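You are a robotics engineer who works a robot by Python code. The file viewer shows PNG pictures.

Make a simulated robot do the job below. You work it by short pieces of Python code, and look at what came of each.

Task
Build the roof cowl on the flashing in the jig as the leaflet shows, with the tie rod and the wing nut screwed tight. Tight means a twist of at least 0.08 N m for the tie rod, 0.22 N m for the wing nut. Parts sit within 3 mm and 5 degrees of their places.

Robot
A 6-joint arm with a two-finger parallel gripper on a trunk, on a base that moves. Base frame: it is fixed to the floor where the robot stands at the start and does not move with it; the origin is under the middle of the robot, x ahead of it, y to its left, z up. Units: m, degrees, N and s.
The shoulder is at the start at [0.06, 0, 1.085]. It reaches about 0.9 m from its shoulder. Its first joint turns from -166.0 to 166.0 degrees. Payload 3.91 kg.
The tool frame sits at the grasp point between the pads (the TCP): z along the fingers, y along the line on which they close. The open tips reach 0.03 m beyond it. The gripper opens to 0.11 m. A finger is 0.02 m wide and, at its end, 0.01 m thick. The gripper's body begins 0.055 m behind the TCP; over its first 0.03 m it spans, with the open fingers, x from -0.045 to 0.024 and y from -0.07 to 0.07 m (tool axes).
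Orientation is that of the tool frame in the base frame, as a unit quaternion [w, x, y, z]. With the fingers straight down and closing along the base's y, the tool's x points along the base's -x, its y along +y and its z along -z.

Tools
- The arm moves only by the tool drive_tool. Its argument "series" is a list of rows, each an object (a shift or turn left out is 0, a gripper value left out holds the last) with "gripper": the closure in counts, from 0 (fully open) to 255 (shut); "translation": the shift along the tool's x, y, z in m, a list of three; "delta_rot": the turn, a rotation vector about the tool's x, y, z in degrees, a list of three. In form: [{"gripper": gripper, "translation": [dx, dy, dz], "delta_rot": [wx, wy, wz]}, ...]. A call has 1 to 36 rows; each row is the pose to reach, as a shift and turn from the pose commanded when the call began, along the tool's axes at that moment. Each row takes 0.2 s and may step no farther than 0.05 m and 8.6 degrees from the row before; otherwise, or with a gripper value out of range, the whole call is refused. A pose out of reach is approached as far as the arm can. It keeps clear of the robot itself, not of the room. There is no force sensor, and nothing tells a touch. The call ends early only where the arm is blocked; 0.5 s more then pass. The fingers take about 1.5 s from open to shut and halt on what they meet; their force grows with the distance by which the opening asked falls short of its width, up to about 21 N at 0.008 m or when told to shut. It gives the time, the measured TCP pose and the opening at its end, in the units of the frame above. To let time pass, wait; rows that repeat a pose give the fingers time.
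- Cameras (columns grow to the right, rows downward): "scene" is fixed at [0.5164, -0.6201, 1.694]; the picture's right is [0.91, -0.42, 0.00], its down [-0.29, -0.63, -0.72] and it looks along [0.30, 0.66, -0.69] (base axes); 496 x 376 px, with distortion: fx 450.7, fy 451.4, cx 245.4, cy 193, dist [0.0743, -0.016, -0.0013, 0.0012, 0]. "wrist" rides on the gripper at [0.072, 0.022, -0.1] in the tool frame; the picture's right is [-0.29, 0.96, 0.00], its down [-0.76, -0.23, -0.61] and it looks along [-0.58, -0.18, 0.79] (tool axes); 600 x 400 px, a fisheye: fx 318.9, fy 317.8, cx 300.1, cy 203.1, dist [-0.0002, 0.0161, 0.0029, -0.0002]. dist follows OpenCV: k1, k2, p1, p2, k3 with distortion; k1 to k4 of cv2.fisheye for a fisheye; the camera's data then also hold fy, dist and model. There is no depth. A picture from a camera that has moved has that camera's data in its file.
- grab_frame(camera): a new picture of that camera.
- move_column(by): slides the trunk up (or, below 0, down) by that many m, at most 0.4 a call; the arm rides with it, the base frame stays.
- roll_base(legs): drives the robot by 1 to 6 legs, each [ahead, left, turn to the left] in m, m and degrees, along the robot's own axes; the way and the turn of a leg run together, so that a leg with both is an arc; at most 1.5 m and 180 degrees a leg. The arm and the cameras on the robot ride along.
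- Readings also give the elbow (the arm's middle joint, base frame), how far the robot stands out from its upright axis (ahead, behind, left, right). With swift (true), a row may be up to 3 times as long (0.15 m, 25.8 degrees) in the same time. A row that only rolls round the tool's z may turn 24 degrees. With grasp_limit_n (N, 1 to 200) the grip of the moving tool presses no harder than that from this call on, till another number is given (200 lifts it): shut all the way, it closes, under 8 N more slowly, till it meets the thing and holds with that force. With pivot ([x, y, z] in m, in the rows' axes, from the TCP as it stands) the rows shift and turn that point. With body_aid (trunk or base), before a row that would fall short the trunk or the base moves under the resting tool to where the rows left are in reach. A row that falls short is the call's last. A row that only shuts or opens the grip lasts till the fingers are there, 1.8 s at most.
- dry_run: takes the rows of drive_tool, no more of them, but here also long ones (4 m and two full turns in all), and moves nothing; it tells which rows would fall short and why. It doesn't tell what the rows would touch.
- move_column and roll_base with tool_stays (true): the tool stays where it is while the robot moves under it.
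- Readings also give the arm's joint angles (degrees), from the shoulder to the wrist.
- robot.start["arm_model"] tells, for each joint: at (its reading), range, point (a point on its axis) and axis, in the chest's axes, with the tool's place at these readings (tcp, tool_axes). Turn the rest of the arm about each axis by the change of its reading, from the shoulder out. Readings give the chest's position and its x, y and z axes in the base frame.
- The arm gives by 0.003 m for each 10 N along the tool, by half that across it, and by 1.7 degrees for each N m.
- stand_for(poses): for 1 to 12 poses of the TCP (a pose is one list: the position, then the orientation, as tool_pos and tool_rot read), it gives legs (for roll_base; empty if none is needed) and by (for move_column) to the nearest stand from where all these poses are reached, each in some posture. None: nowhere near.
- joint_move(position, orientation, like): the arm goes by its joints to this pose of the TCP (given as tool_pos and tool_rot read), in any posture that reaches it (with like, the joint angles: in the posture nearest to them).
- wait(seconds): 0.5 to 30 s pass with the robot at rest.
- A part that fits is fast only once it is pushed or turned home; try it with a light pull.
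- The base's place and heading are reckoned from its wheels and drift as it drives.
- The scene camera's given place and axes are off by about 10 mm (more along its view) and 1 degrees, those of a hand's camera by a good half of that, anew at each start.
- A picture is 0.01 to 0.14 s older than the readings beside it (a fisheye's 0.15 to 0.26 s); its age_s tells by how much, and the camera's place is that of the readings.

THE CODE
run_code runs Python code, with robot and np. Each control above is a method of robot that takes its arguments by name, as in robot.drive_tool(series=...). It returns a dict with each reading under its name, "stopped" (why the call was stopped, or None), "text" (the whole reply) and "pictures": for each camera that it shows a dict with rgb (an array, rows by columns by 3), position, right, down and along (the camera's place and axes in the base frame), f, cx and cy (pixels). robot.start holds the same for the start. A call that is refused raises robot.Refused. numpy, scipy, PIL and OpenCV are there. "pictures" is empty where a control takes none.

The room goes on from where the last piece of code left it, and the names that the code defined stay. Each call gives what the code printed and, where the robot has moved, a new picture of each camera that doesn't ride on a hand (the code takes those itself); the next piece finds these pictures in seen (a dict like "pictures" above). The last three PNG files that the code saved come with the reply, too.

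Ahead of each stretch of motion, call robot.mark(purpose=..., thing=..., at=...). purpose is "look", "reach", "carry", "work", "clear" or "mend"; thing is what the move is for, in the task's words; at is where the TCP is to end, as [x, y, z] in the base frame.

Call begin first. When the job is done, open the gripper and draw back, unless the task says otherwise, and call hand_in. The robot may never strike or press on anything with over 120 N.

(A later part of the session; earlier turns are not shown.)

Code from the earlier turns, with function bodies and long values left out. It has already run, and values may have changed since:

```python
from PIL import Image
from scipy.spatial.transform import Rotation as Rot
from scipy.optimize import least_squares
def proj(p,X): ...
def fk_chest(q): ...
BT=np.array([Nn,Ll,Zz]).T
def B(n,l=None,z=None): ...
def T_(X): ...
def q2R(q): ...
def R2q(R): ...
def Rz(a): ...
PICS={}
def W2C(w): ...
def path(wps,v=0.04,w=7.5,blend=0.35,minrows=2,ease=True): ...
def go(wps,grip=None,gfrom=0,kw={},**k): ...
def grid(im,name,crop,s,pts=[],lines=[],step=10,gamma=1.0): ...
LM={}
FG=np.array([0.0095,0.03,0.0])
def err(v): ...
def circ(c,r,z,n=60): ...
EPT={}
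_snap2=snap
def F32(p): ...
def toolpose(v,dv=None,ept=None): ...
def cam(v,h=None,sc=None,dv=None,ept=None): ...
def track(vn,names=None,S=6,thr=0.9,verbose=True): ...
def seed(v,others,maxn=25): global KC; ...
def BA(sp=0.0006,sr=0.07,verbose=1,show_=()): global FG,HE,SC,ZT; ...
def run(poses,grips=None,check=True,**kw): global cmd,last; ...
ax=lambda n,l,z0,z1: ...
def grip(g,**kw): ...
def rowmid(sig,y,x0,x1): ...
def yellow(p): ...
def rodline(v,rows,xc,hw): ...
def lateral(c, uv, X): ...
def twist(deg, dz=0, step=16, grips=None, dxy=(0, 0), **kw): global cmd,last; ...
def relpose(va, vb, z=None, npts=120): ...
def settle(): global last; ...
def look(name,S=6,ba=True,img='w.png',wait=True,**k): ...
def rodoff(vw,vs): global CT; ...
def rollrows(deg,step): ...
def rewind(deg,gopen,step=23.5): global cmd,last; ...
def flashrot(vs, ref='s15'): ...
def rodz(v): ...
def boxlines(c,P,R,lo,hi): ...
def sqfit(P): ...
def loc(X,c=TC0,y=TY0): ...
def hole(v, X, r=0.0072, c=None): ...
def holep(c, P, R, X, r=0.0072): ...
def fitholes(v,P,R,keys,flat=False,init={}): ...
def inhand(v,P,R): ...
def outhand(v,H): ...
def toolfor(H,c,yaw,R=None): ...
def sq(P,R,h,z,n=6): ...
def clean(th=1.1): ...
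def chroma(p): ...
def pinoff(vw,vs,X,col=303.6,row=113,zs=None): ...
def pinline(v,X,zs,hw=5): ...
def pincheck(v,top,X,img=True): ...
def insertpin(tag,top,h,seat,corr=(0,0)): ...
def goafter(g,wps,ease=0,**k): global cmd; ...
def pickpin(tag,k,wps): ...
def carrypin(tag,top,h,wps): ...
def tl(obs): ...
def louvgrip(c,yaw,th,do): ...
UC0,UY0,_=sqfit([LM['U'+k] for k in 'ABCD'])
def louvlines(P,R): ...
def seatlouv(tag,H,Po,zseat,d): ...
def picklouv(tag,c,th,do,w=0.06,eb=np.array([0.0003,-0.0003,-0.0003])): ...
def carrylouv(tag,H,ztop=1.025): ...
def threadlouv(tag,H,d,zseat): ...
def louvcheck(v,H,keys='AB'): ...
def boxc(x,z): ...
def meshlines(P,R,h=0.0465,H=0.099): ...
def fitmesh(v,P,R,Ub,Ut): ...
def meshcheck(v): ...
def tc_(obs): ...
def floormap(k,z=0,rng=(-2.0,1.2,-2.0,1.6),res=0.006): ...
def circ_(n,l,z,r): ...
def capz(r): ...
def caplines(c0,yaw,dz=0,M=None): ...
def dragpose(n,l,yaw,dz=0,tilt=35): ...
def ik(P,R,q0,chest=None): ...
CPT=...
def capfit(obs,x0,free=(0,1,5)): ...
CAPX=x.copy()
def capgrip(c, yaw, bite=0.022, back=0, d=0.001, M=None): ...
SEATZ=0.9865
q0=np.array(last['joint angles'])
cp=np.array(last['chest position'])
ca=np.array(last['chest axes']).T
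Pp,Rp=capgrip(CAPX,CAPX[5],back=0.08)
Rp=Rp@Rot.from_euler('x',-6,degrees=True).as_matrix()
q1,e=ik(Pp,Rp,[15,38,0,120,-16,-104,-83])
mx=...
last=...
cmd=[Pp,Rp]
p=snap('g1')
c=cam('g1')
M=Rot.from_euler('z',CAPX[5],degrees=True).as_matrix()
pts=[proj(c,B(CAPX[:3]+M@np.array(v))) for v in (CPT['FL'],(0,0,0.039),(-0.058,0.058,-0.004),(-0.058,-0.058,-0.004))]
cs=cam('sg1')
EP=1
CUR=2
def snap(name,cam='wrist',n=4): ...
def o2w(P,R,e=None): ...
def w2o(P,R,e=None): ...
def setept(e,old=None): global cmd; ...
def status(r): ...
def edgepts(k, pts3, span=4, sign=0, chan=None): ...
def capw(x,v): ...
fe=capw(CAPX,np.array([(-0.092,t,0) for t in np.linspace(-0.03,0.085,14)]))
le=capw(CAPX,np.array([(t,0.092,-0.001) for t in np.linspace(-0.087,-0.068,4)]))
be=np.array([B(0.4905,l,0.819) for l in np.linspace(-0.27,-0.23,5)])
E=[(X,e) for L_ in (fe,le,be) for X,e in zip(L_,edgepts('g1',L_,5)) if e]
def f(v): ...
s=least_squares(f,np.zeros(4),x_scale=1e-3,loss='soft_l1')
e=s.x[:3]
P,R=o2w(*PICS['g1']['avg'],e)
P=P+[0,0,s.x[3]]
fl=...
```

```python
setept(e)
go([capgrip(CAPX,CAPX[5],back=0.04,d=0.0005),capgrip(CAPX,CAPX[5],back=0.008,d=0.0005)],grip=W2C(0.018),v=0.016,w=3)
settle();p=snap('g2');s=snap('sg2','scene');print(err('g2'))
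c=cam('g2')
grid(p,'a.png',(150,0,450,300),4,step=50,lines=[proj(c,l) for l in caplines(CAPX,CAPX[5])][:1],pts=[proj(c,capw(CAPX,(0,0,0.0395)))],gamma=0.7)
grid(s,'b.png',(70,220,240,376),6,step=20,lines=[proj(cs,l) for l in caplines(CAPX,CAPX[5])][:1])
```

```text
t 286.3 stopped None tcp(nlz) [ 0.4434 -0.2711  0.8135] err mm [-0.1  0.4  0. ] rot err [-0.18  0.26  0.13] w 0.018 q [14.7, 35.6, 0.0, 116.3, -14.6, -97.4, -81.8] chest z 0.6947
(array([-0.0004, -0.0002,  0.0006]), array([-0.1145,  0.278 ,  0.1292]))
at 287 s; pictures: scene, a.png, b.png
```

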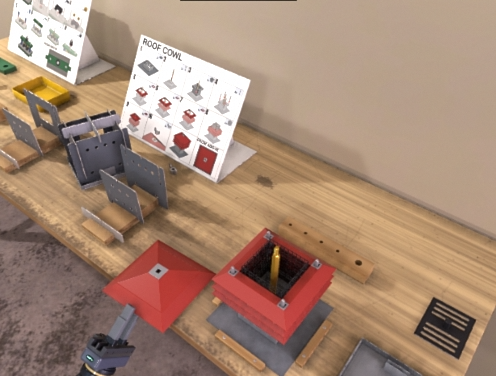

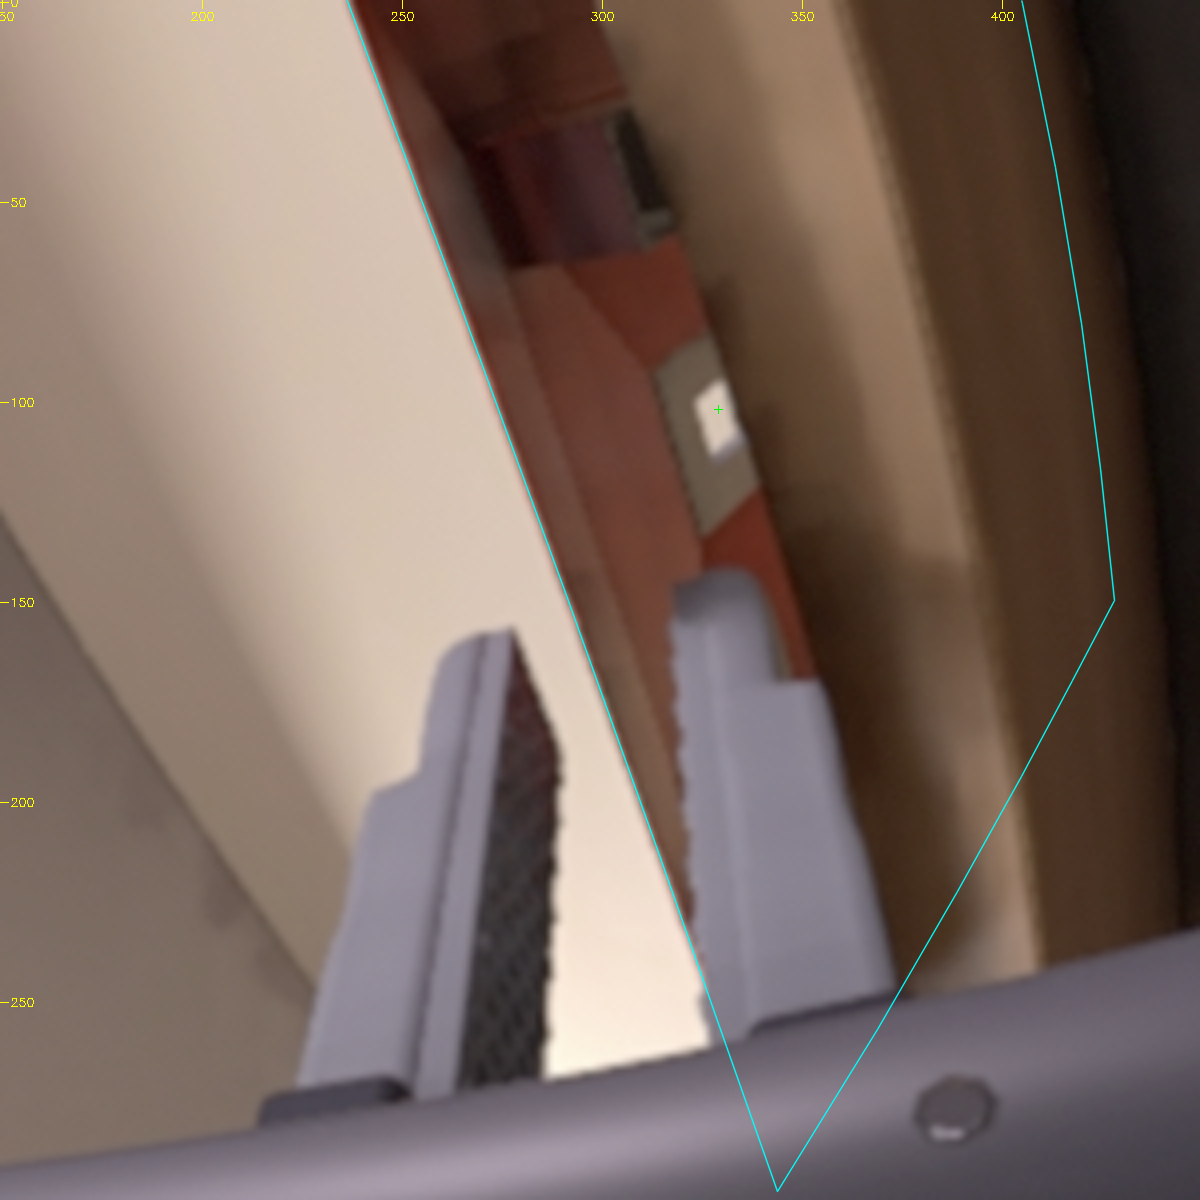

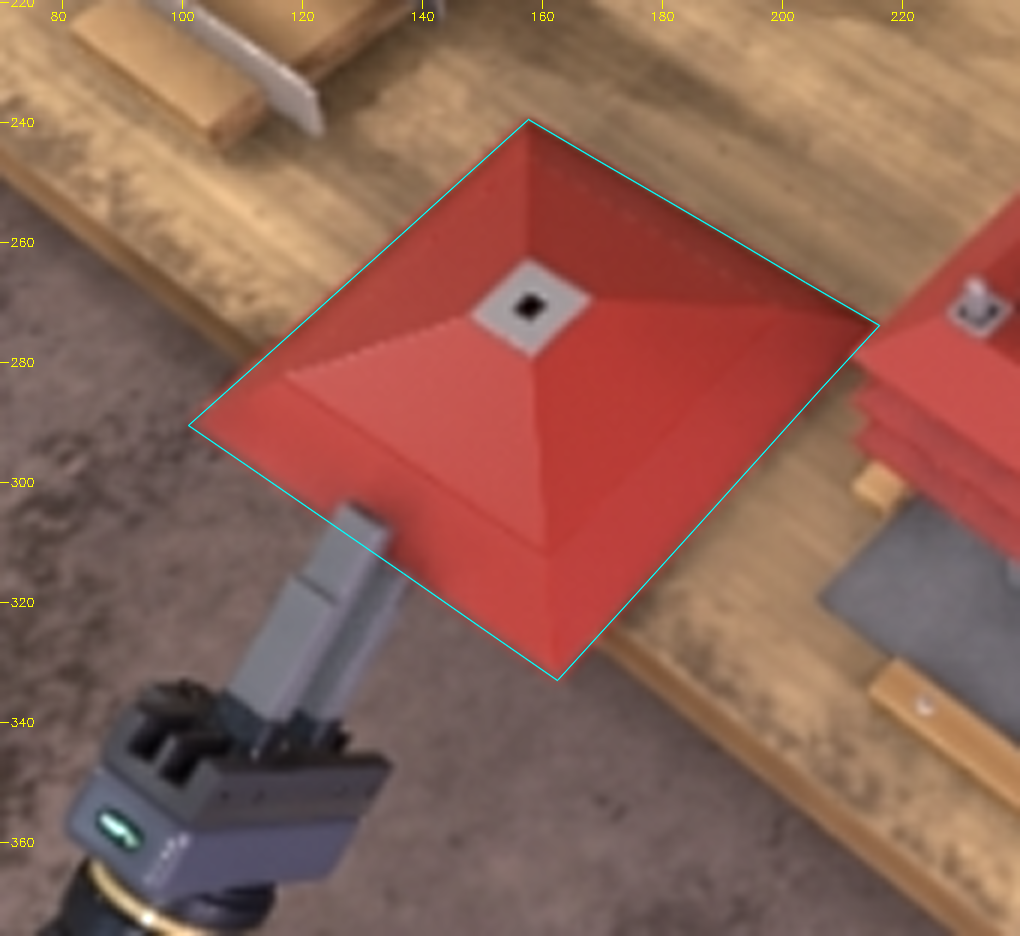

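```python
BITE=0.021
ps=path([capgrip(CAPX,CAPX[5],bite=BITE,d=0.0005)],v=0.005)
run(ps+[ps[-1]],[None]*len(ps)+[255])
settle();p=snap('g3');print(err('g3'),last['grip_width'])
robot.mark(purpose='carry',thing='cap',at=[float(v) for v in capgrip((UC0[0],UC0[1],SEATZ),UY0,bite=BITE)[0]])
go([(cmd[0]+[0,0,0.03],cmd[1])],v=0.012)
settle();p=snap('g4');s=snap('sg4','scene');print(err('g4'),last['grip_width'])
Image.fromarray(np.hstack([grid(PICS[k],None,(200,0,450,300),3,step=50,gamma=0.7) for k in ('g3','g4')])).save('a.png')
X=CAPX+[0,0,0.03,0,0,0]
grid(s,'b.png',(70,210,240,376),6,step=20,lines=[proj(cs,l) for l in caplines(X,X[5],0.03)])
```

```text
t 288.3 stopped None tcp(nlz) [ 0.4498 -0.2718  0.8172] err mm [ 0.5 -0.6 -0.3] rot err [ 0.1  -0.17  0.13] w 0.0018 q [14.3, 35.7, 0.0, 115.0, -14.1, -96.6, -81.5] chest z 0.6947
(array([ 0.0005, -0.0011,  0.0001]), array([ 0.1248, -0.0958,  0.1327])) 0.0016
t 290.8 stopped None tcp(nlz) [ 0.4497 -0.2718  0.8477] err mm [ 0.4 -0.6  0.2] rot err [ 0.11 -0.1  -0.06] w 0.0016 q [14.3, 30.5, 0.0, 114.8, -14.0, -91.3, -80.3] chest z 0.6948
(array([ 0.0002, -0.0012, -0.0002]), array([ 0.0993, -0.0925,  0.0089])) 0.0016
at 291 s; pictures: scene, a.png, b.png
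```

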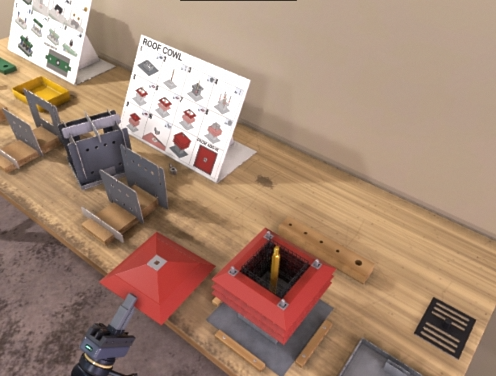

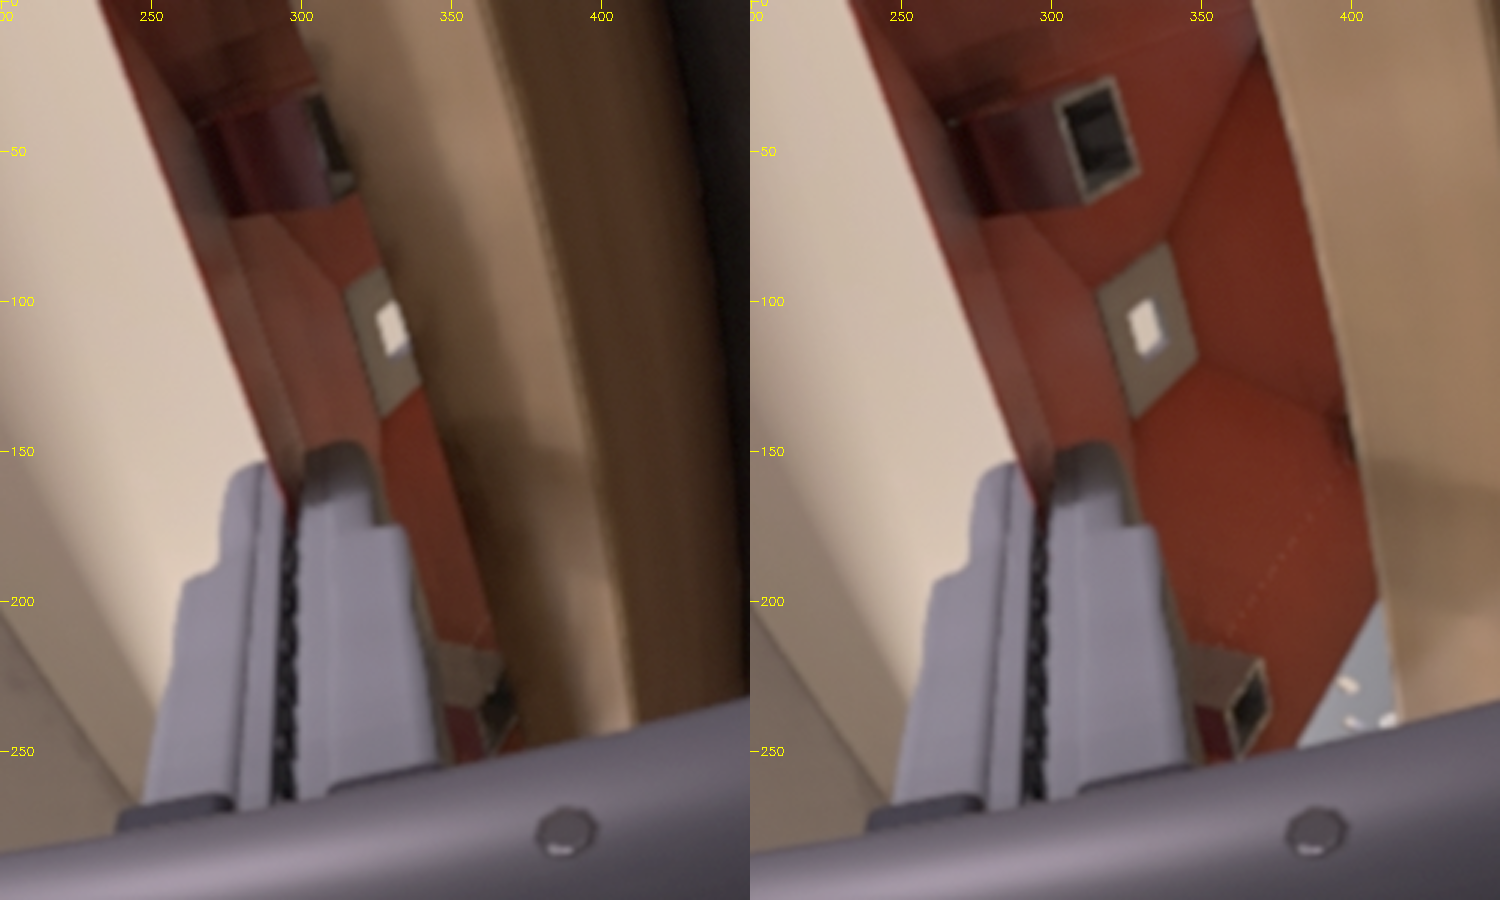

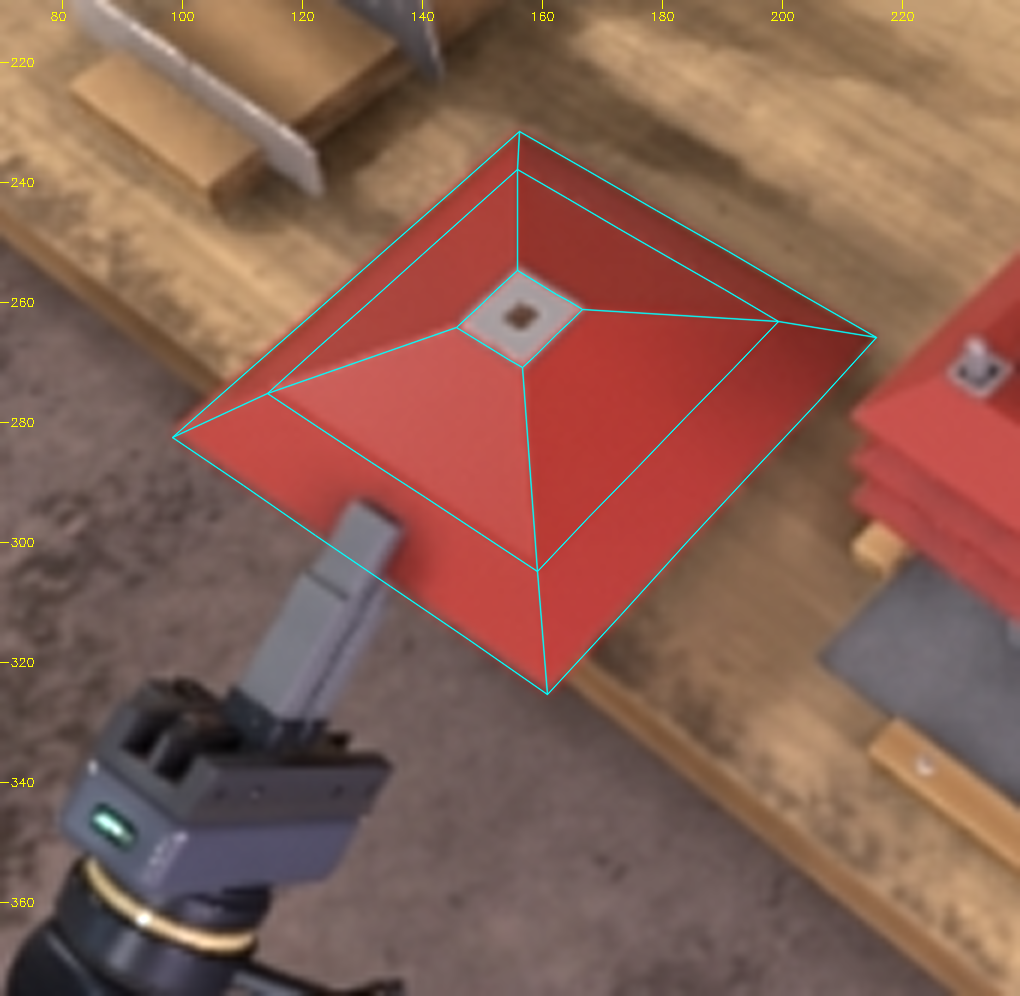

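```python
P3,R3=toolpose('g3');Mc=BT@Rot.from_euler('z',CAPX[5],degrees=True).as_matrix()
HC=(R3.T@(B(CAPX[:3])-P3),R3.T@Mc);print(HC[0])
def captool(n,l,z,yaw,pitch=0,roll=0):
    M=BT@Rot.from_euler('ZYX',[yaw,pitch,roll],degrees=True).as_matrix();R=M@HC[1].T;return B(n,l,z)-R@HC[0],R
def capin(k):
    P,R=toolpose(k);return np.r_[T_(P+R@HC[0]),np.degrees(Rot.from_matrix(BT.T@R@HC[1]).as_rotvec())]
print(capin('g4'))
RN,RL=LM['ROD'][:2];print(RN,RL,np.mean([LM[k] for k in ('UA','UB','UC','UD')],0))
wps=[captool(0.552,-0.275,0.99,2),captool(0.57,-0.32,1.068,1),captool(RN,RL,1.068,UY0),captool(RN,RL,1.014,UY0)]
ps=path(wps,v=0.03,w=4,blend=0.4);print(len(ps))
for P,R in ps: print(T_(P+R@HC[0]))
run(ps)
settle();p=snap('g5');s=snap('sg5','scene');print(err('g5'),last['grip_width']);X=capin('g5');print(X)
c=cam('g5')
grid(p,'a.png',(200,0,500,300),4,step=50,gamma=0.7,pts=[proj(c,B(LM[k])) for k in ('ROD','UA','UB','UC','UD')]+[proj(c,capw(X,(0,0,0.0395)))])
grid(s,'b.png',(190,190,360,360),6,step=20,lines=[proj(cs,l) for l in caplines(X,0,X[2]-0.823,Rot.from_rotvec(np.radians(X[3:])).as_matrix())])
```

```text
[-0.0009  0.0518  0.0842]
[ 0.548  -0.2662  0.8527 -0.0253  0.0041  2.9653]
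0.6391693692961241 -0.5140123553567002 [ 0.6377 -0.5135  0.9116]
18
[ 0.5482 -0.2661  0.8675]
[ 0.5491 -0.2682  0.8969]
[ 0.55   -0.2704  0.9262]
[ 0.551  -0.2725  0.9556]
[ 0.553  -0.2774  0.9841]
[ 0.557  -0.2875  1.0108]
[ 0.5627 -0.3016  1.0362]
[ 0.5693 -0.3188  1.0566]
[ 0.5776 -0.3414  1.0668]
[ 0.5874 -0.3689  1.068 ]
[ 0.5974 -0.397   1.068 ]
[ 0.6075 -0.4251  1.068 ]
[ 0.6175 -0.4532  1.068 ]
[ 0.6275 -0.4813  1.068 ]
[ 0.6364 -0.5063  1.0647]
[ 0.6392 -0.514   1.0434]
[ 0.6392 -0.514   1.0228]
[ 0.6392 -0.514   1.014 ]
t 296.0 stopped None tcp(nlz) [ 0.5423 -0.5148  1.0094] err mm [ 1.9 -1.1  0.9] rot err [ 0.05 -0.1   0.23] w 0.0016 q [37.5, 36.9, 0.0, 67.2, -34.4, -60.1, -48.0] chest z 0.6948
(array([ 0.0015, -0.0012,  0.0015]), array([ 0.0136, -0.0826,  0.181 ])) 0.0016
[ 0.6407 -0.5149  1.0157  0.0141 -0.0825 -0.5971]
at 297 s; pictures: scene, a.png, b.png
```

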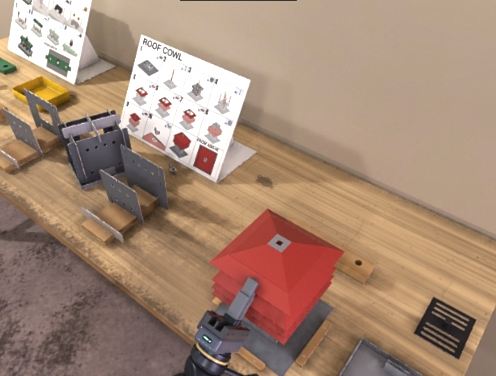

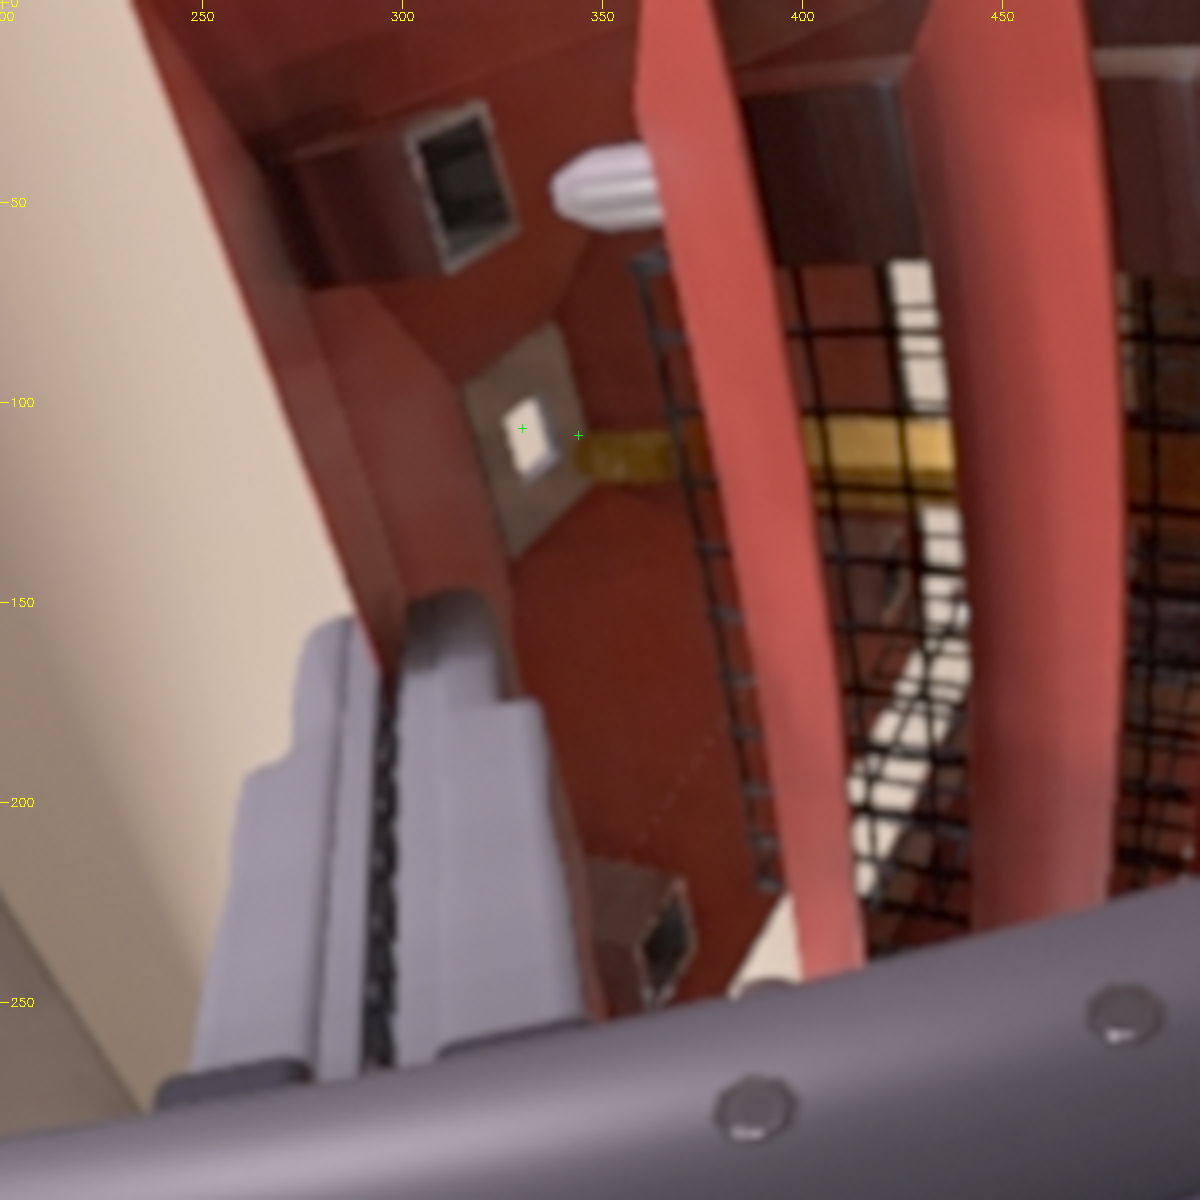

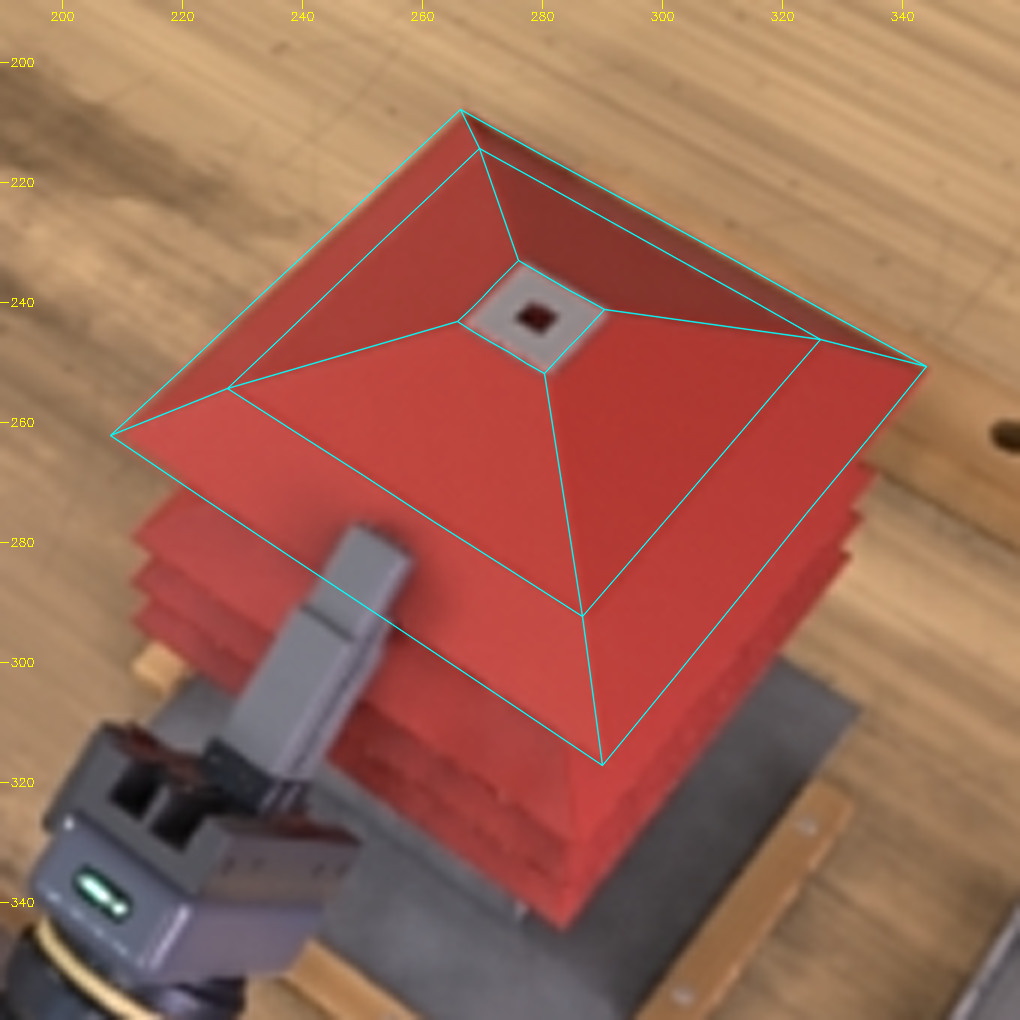

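```python
print({k:LM[k].round(4).tolist() for k in ('UA','UB','UC','UD','VA','VB','VC','VD','ROD')})
c=cam('g5')
a1=grid(PICS['g5'],None,(290,10,375,150),8,step=10,gamma=0.55,pts=[proj(c,B(LM[k])) for k in ('ROD','VA','VB','VC','VD')])
a2=grid(PICS['g5'],None,(345,130,430,270),8,step=10,gamma=0.55,pts=[proj(c,B(LM[k])) for k in ('ROD','VA','VB','VC','VD')])
Image.fromarray(np.hstack([a1,a2])).save('a.png')
ims=[]
for nm in ('BL','BR','FR','FL','H'):
    q=proj(cs,capw(X,CPT[nm]));print(nm,q);x_,y_=int(round(q[0])),int(round(q[1]))
    ims.append(grid(PICS['sg5'],None,(x_-12,y_-12,x_+12,y_+12),14,step=5,pts=[q]))
Image.fromarray(np.hstack(ims)).save('b.png')
q=proj(cs,B(LM['ROD']));print('rod',q)
grid(PICS['sg4'],'c.png',(220,225,330,320),10,step=10,pts=[proj(cs,B(LM[k])) for k in ('ROD','VA','VB','VC','VD')])
```

```text
{'UA': [0.579, -0.5709, 0.9115], 'UB': [0.5807, -0.4548, 0.9114], 'UC': [0.6965, -0.4561, 0.9117], 'UD': [0.6948, -0.5723, 0.9117], 'VA': [0.579, -0.5707, 0.9944], 'VB': [0.5805, -0.455, 0.9972], 'VC': [0.6966, -0.4561, 0.9944], 'VD': [0.6946, -0.5721, 0.9961], 'ROD': [0.6392, -0.514, 1.0432]}
BL [266.2694 207.7805]
BR [343.9249 250.6426]
FR [289.9061 317.1567]
FL [207.8877 262.1518]
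H [278.0143 242.1551]
rod [276.736  247.0198]
at 297 s; pictures: a.png, b.png, c.png
```

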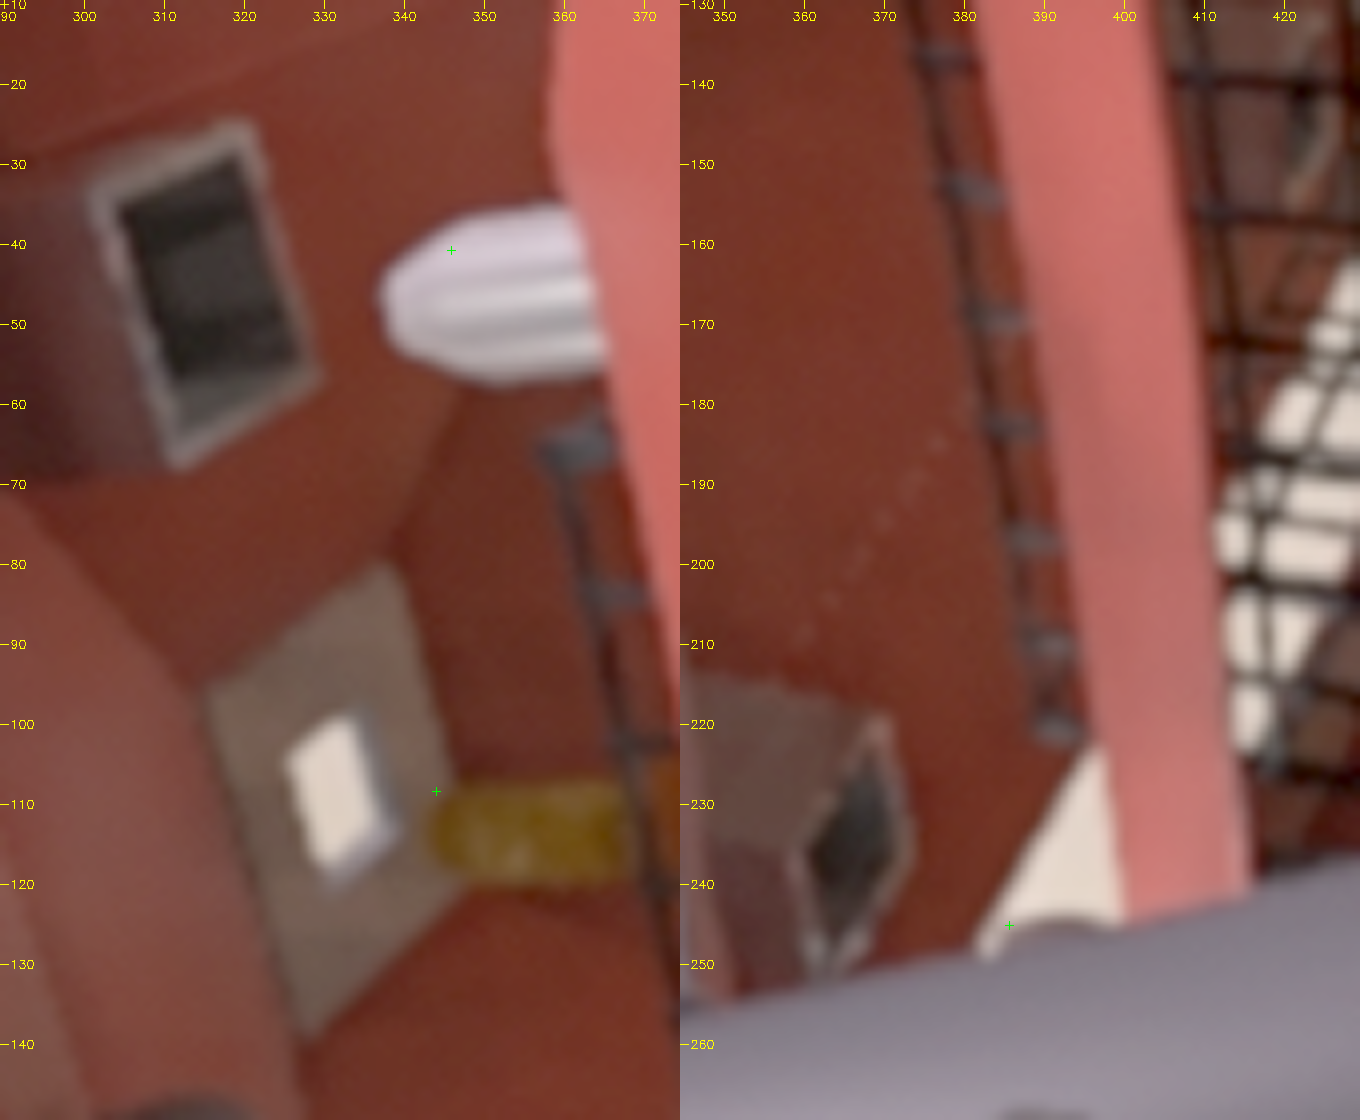

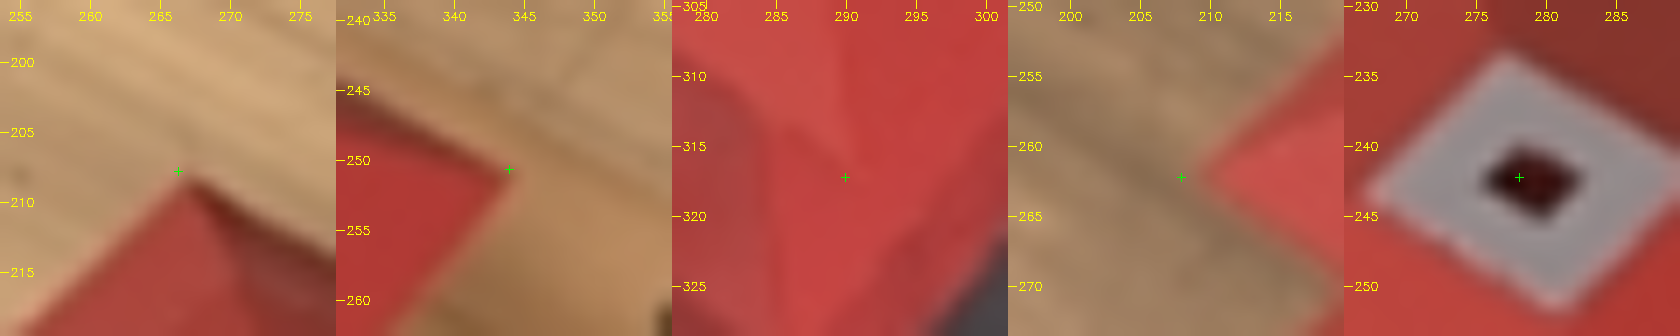

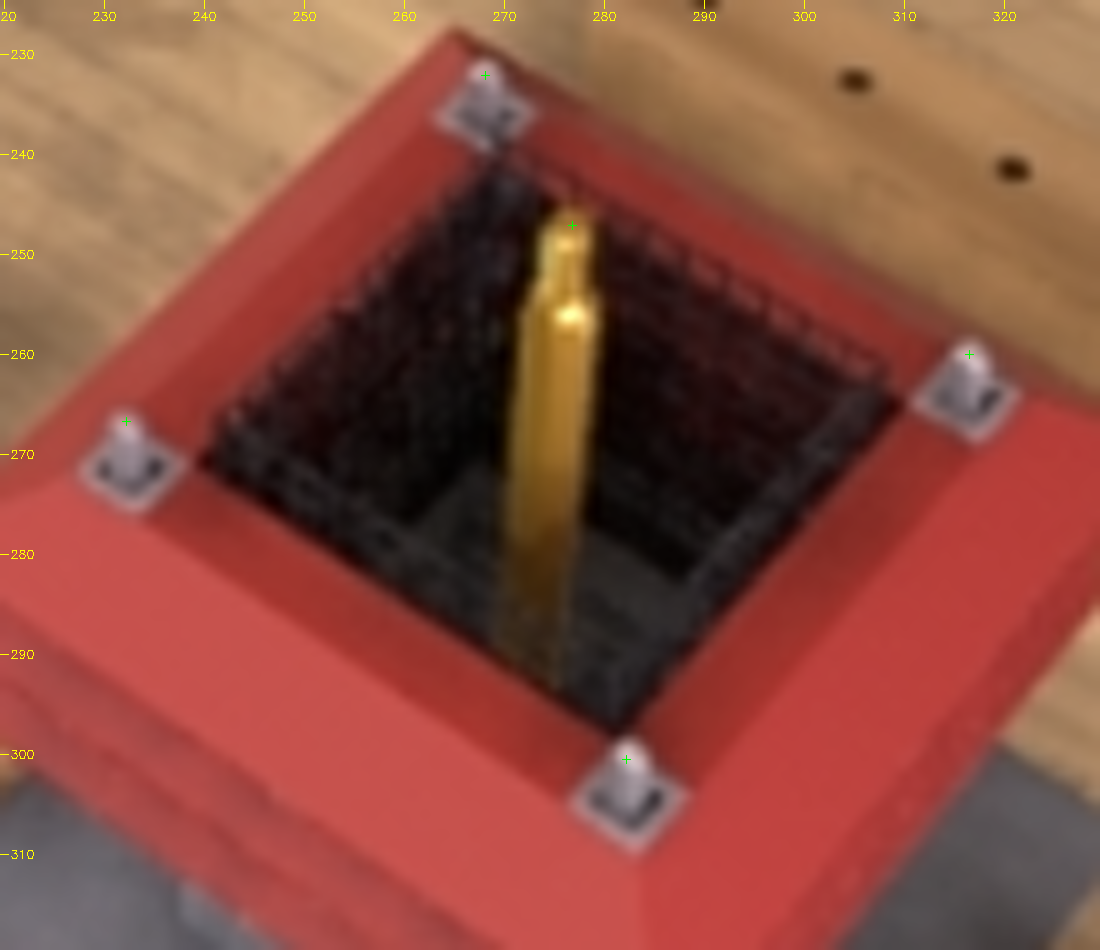

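```python
def capjoint(k,sk,capobs,axobs,tipobs,sobs,pr=(0.003,0.3)):
    X0=capin(k);P0,R0_=toolpose(k)
    def un(v): return v[:6],v[6:12],v[12:]
    def f(v):
        x,dv,g=un(v);c=cam(k,dv=np.r_[B(dv[:3]),B(np.radians(dv[3:]))]);r=[]
        for (ty,a,b),q in capobs:
            pt={'A':(-0.058+a*g[0],-0.058+b*g[0],g[3]),'B':(-0.058+a*g[0],0.058+b*g[0],g[3]),'P':(a*g[1],b*g[1],g[2])}[ty]
            r+=list((proj(c,capw(x,pt))-q)/0.5)
        for nm,q in axobs:
            a=proj(c,B(AX[nm][0],AX[nm][1],0.95));b=proj(c,B(AX[nm][0],AX[nm][1],1.06))
            L_=proj(c,np.array([B(AX[nm][0],AX[nm][1],z) for z in np.linspace(0.93,1.06,60)]));o=np.argsort(L_[:,0])
            r.append((np.interp(q[0],L_[o,0],L_[o,1])-q[1])/0.5)
        for nm,q in tipobs: r+=list((proj(c,B(AX[nm][0],AX[nm][1],g[4] if nm!='R' else g[5]))-q)/0.7)
        for nm,q in sobs: r+=list((proj(cs,capw(x,CPT[nm]))-q)/0.3)
        r+=list(dv[:3]/np.array([pr[0],pr[0],0.001]))+list(dv[3:]/np.array([0.25,0.25,pr[1]]))
        r+=list((g-[0.007,0.016,0.038,-0.004,0.9955,1.043])/[0.001,0.001,0.001,0.0007,0.001,0.001])
        # cap stays near its in-hand pose
        Pd=P0+B(dv[:3]);Rd=Rot.from_rotvec(B(np.radians(dv[3:]))).as_matrix()@R0_
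        xin=np.r_[T_(Pd+Rd@HC[0]),np.degrees(Rot.from_matrix(BT.T@Rd@HC[1]).as_rotvec())]
        r+=list((x-xin)/[0.001,0.001,0.001,0.5,0.5,0.5]);return np.array(r)
    v0=np.r_[X0,np.zeros(6),0.007,0.016,0.038,-0.004,0.9955,1.043]
    s=least_squares(f,v0,x_scale=np.r_[[1e-3]*3,[1]*3,[1e-3]*3,[1]*3,[1e-3]*6]);C=np.sqrt(np.diag(np.linalg.inv(s.jac.T@s.jac)))
    x,dv,g=un(s.x);print('cap',x.round(4),'+-',C[:6].round(4),'\ndv',dv.round(4),'g',g.round(4),'\nres',s.fun.round(1))
    for nm,pt in (('R',(0,0,0.039)),('A',(-0.058,-0.058,-0.004)),('B',(-0.058,0.058,-0.004)),('C',(0.058,0.058,-0.004)),('D',(0.058,-0.058,-0.004))):
        w=T_(capw(x,pt));print(nm,'off mm',((w[:2]-AX[nm])*1e3).round(1),'z',w[2].round(4))
    return x,dv
AX={'R':LM['ROD'][:2].copy(),**{k:LM['V'+k][:2].copy() for k in 'ABCD'}}
capobs=[(('A',-1,-1),(301,31.5)),(('A',1,-1),(320.5,24.2)),(('A',1,1),(330,57)),(('A',-1,1),(311.3,69)),(('B',-1,-1),(358,236.5)),(('B',1,-1),(370,218)),(('B',1,1),(374,235.5)),
 (('P',-1,-1),(315,95.5)),(('P',1,-1),(338.3,79)),(('P',-1,1),(328,139.5)),(('P',0,0),(332.3,109.3))]
x,dv=capjoint('g5','sg5',capobs,[('A',(352,47)),('A',(362,45.7)),('R',(355,113.8)),('R',(365,113.5)),('R',(420,115.3))],[('A',(340.5,47.5)),('R',(345,113.7))],
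 [('BL',(266.8,207.6)),('BR',(344.8,251.0)),('FR',(290.7,317.2)),('FL',(208.6,262.1)),('H',(279.0,242.6))])
```

```text
cap [ 0.6425 -0.5159  1.0145  0.3993 -0.2113 -0.7989] +- [0.0004 0.0002 0.0005 0.1906 0.228  0.1236] 
dv [ 0.0006 -0.0028 -0.0011  0.1557  0.0441 -0.2326] g [ 0.0082  0.0163  0.0381 -0.0034  0.9962  1.0421] 
res [-1.4  1.2  0.3 -1.6  0.7 -0.5  0.6 -1.6  0.2 -0.3 -0.2  0.2 -0.6  2.3 -0.5  2.5  0.   0.2 -0.9  0.6  1.6 -1.4  0.4  0.6 -1.5 -0.8 -1.7  0.4  1.6 -0.5 -0.9
  1.8 -0.  -0.1  0.1 -0.3  0.6  1.1 -0.8  0.2 -0.9  0.2 -0.9 -1.1  0.6  0.2 -0.8  1.2  0.3  0.1  0.8  0.7 -0.9  1.2  2.2  0.   0.5 -0.3  0.1]
R off mm [ 3.2 -2.1] z 1.0535
A off mm [ 4.7 -2.3] z 1.0099
B off mm [ 4.8 -2. ] z 1.0107
C off mm [ 4.8 -2.6] z 1.0111
D off mm [ 5.1 -2.5] z 1.0103
at 297 s; pictures: none, as the robot has not moved
```

```python
go([(cmd[0]+B(-0.003,0.0017,-0.0055),cmd[1])],v=0.004)
settle();p=snap('g6');s=snap('sg6','scene');print(err('g6'),last['grip_width']);X=capin('g6');print(X)
a1=grid(PICS['g6'],None,(290,10,375,150),8,step=10,gamma=0.55)
a2=grid(PICS['g6'],None,(345,130,430,270),8,step=10,gamma=0.55)
Image.fromarray(np.hstack([a1,a2])).save('a.png')
ims=[]
for nm in ('BL','BR','FR','FL','H'):
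    q=proj(cs,capw(X,CPT[nm]));print(nm,q);x_,y_=int(round(q[0])),int(round(q[1]))
    ims.append(grid(PICS['sg6'],None,(x_-12,y_-12,x_+12,y_+12),14,step=5,pts=[q]))
Image.fromarray(np.hstack(ims)).save('b.png')
```

```text
t 297.7 stopped None tcp(nlz) [ 0.5377 -0.5122  1.0034] err mm [ 0.3 -0.2  0.4] rot err [ 0.05 -0.1   0.23] w 0.0016 q [37.5, 36.5, 0.0, 68.9, -33.9, -61.2, -48.9] chest z 0.6948
(array([ 0.0003, -0.0005,  0.0008]), array([ 0.0821, -0.0766,  0.1582])) 0.0016
[ 0.6365 -0.5125  1.0094  0.0826 -0.076  -0.6199]
BL [264.093  210.4494]
BR [341.2393 253.5317]
FR [287.0304 320.1922]
FL [205.5906 264.9674]
H [275.4702 245.1538]
at 298 s; pictures: scene, a.png, b.png
```

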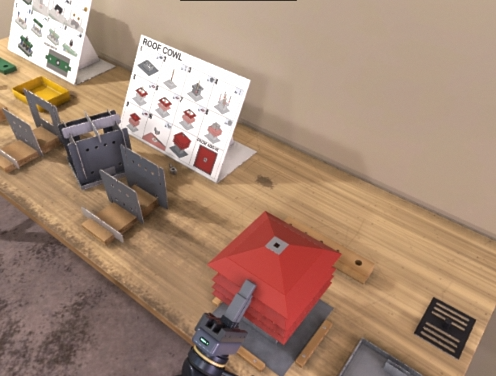

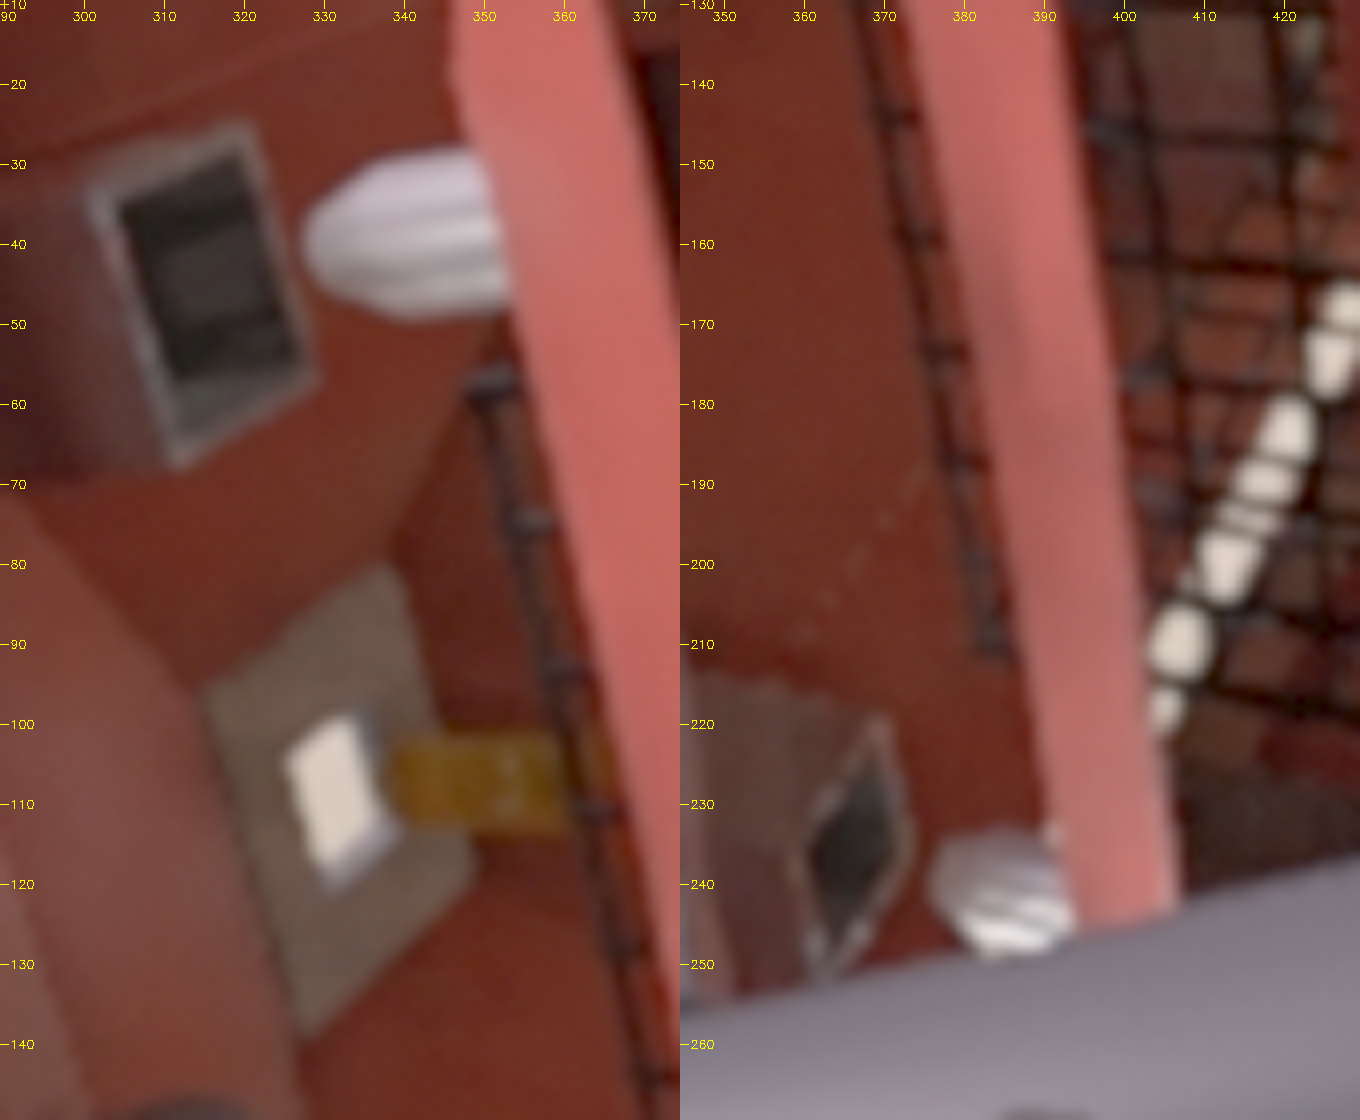

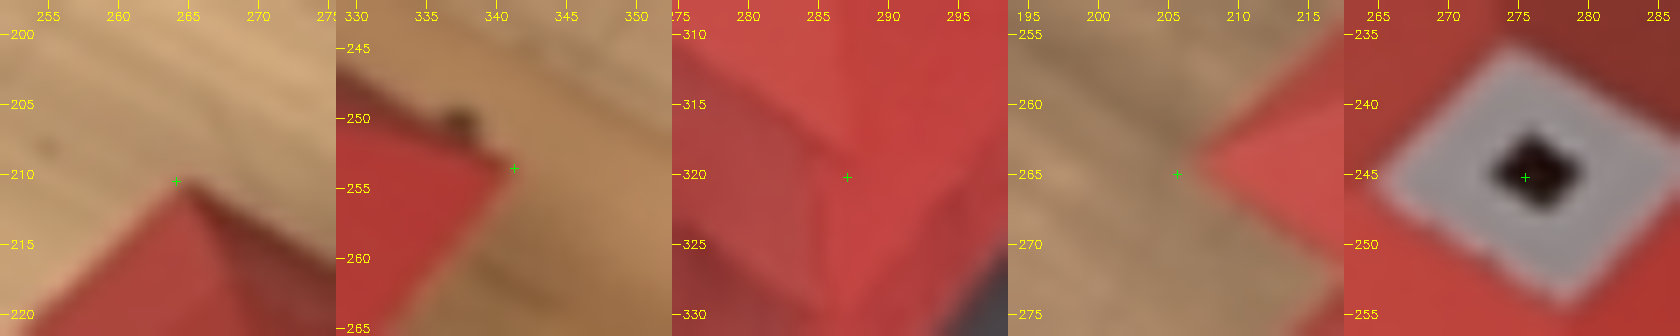

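```python
x,dv=capjoint('g6','sg6',capobs+[(('P',1,1),(349.5,119))],[('A',(341,39)),('A',(350,38.2)),('R',(347,107)),('R',(357,107.3)),('B',(385,241.3))],[('A',(330.5,39.8)),('R',(339.5,106.8)),('B',(377.8,239.8))],
 [('BL',(264.7,210.0)),('BR',(341.8,253.3)),('FR',(287.8,319.6)),('FL',(206.2,264.4)),('H',(276.3,245.0))])
```

```text
cap [ 0.639  -0.5126  1.0085  0.3187 -0.1456 -0.7943] +- [0.0003 0.0002 0.0005 0.1674 0.2259 0.1191] 
dv [ 0.0012 -0.002  -0.0008  0.0135  0.0297 -0.1843] g [ 0.0082  0.0164  0.0381 -0.0034  0.9962  1.0417] 
res [-1.5  1.3  0.3 -1.5  0.7 -0.5  0.5 -1.5  0.2 -0.3 -0.1  0.2 -0.5  2.2 -0.4  2.3  0.4 -0.2 -0.7  0.8  2.  -1.6 -1.2 -0.4  0.7 -0.3 -0.8 -1.6 -0.4 -0.   1.7
 -0.7 -0.1  0.8 -0.3  1.  -0.2  0.2  0.1 -0.7  0.2  1.  -0.6  0.  -0.8  0.4 -0.7 -0.8  0.1  0.1 -0.6  1.2  0.4  0.1  0.8  0.7 -1.3  1.2  2.2 -0.1  0.4 -0.2
  0. ]
R off mm [-0.3  1.2] z 1.0475
A off mm [1.2 1. ] z 1.004
B off mm [1.3 1.2] z 1.0047
C off mm [1.2 0.7] z 1.0049
D off mm [1.6 0.7] z 1.0043
at 298 s; pictures: none, as the robot has not moved
```

```python
go([(cmd[0]+B(-0.0002,-0.001,-0.003),cmd[1]),(cmd[0]+B(-0.0002,-0.001,-0.016),cmd[1])],v=0.003)
settle();p=snap('g7');s=snap('sg7','scene');print(err('g7'),last['grip_width']);X=capin('g7');print(X)
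grid(p,'a.png',(200,0,500,300),4,step=50,gamma=0.6)
grid(s,'b.png',(190,190,360,360),6,step=20)
```

```text
t 300.0 stopped None tcp(nlz) [ 0.5388 -0.5125  0.9861] err mm [ 1.6  0.6 -0.9] rot err [ 0.06 -0.03  0.05] w 0.0016 q [37.6, 37.4, 0.0, 70.5, -33.2, -63.3, -50.4] chest z 0.6948
(array([ 0.0005,  0.0007, -0.0001]), array([ 0.0755, -0.0399,  0.0164])) 0.0016
[ 0.6364 -0.5126  0.9925  0.0758 -0.0394 -0.7618]
at 300 s; pictures: scene, a.png, b.png
```

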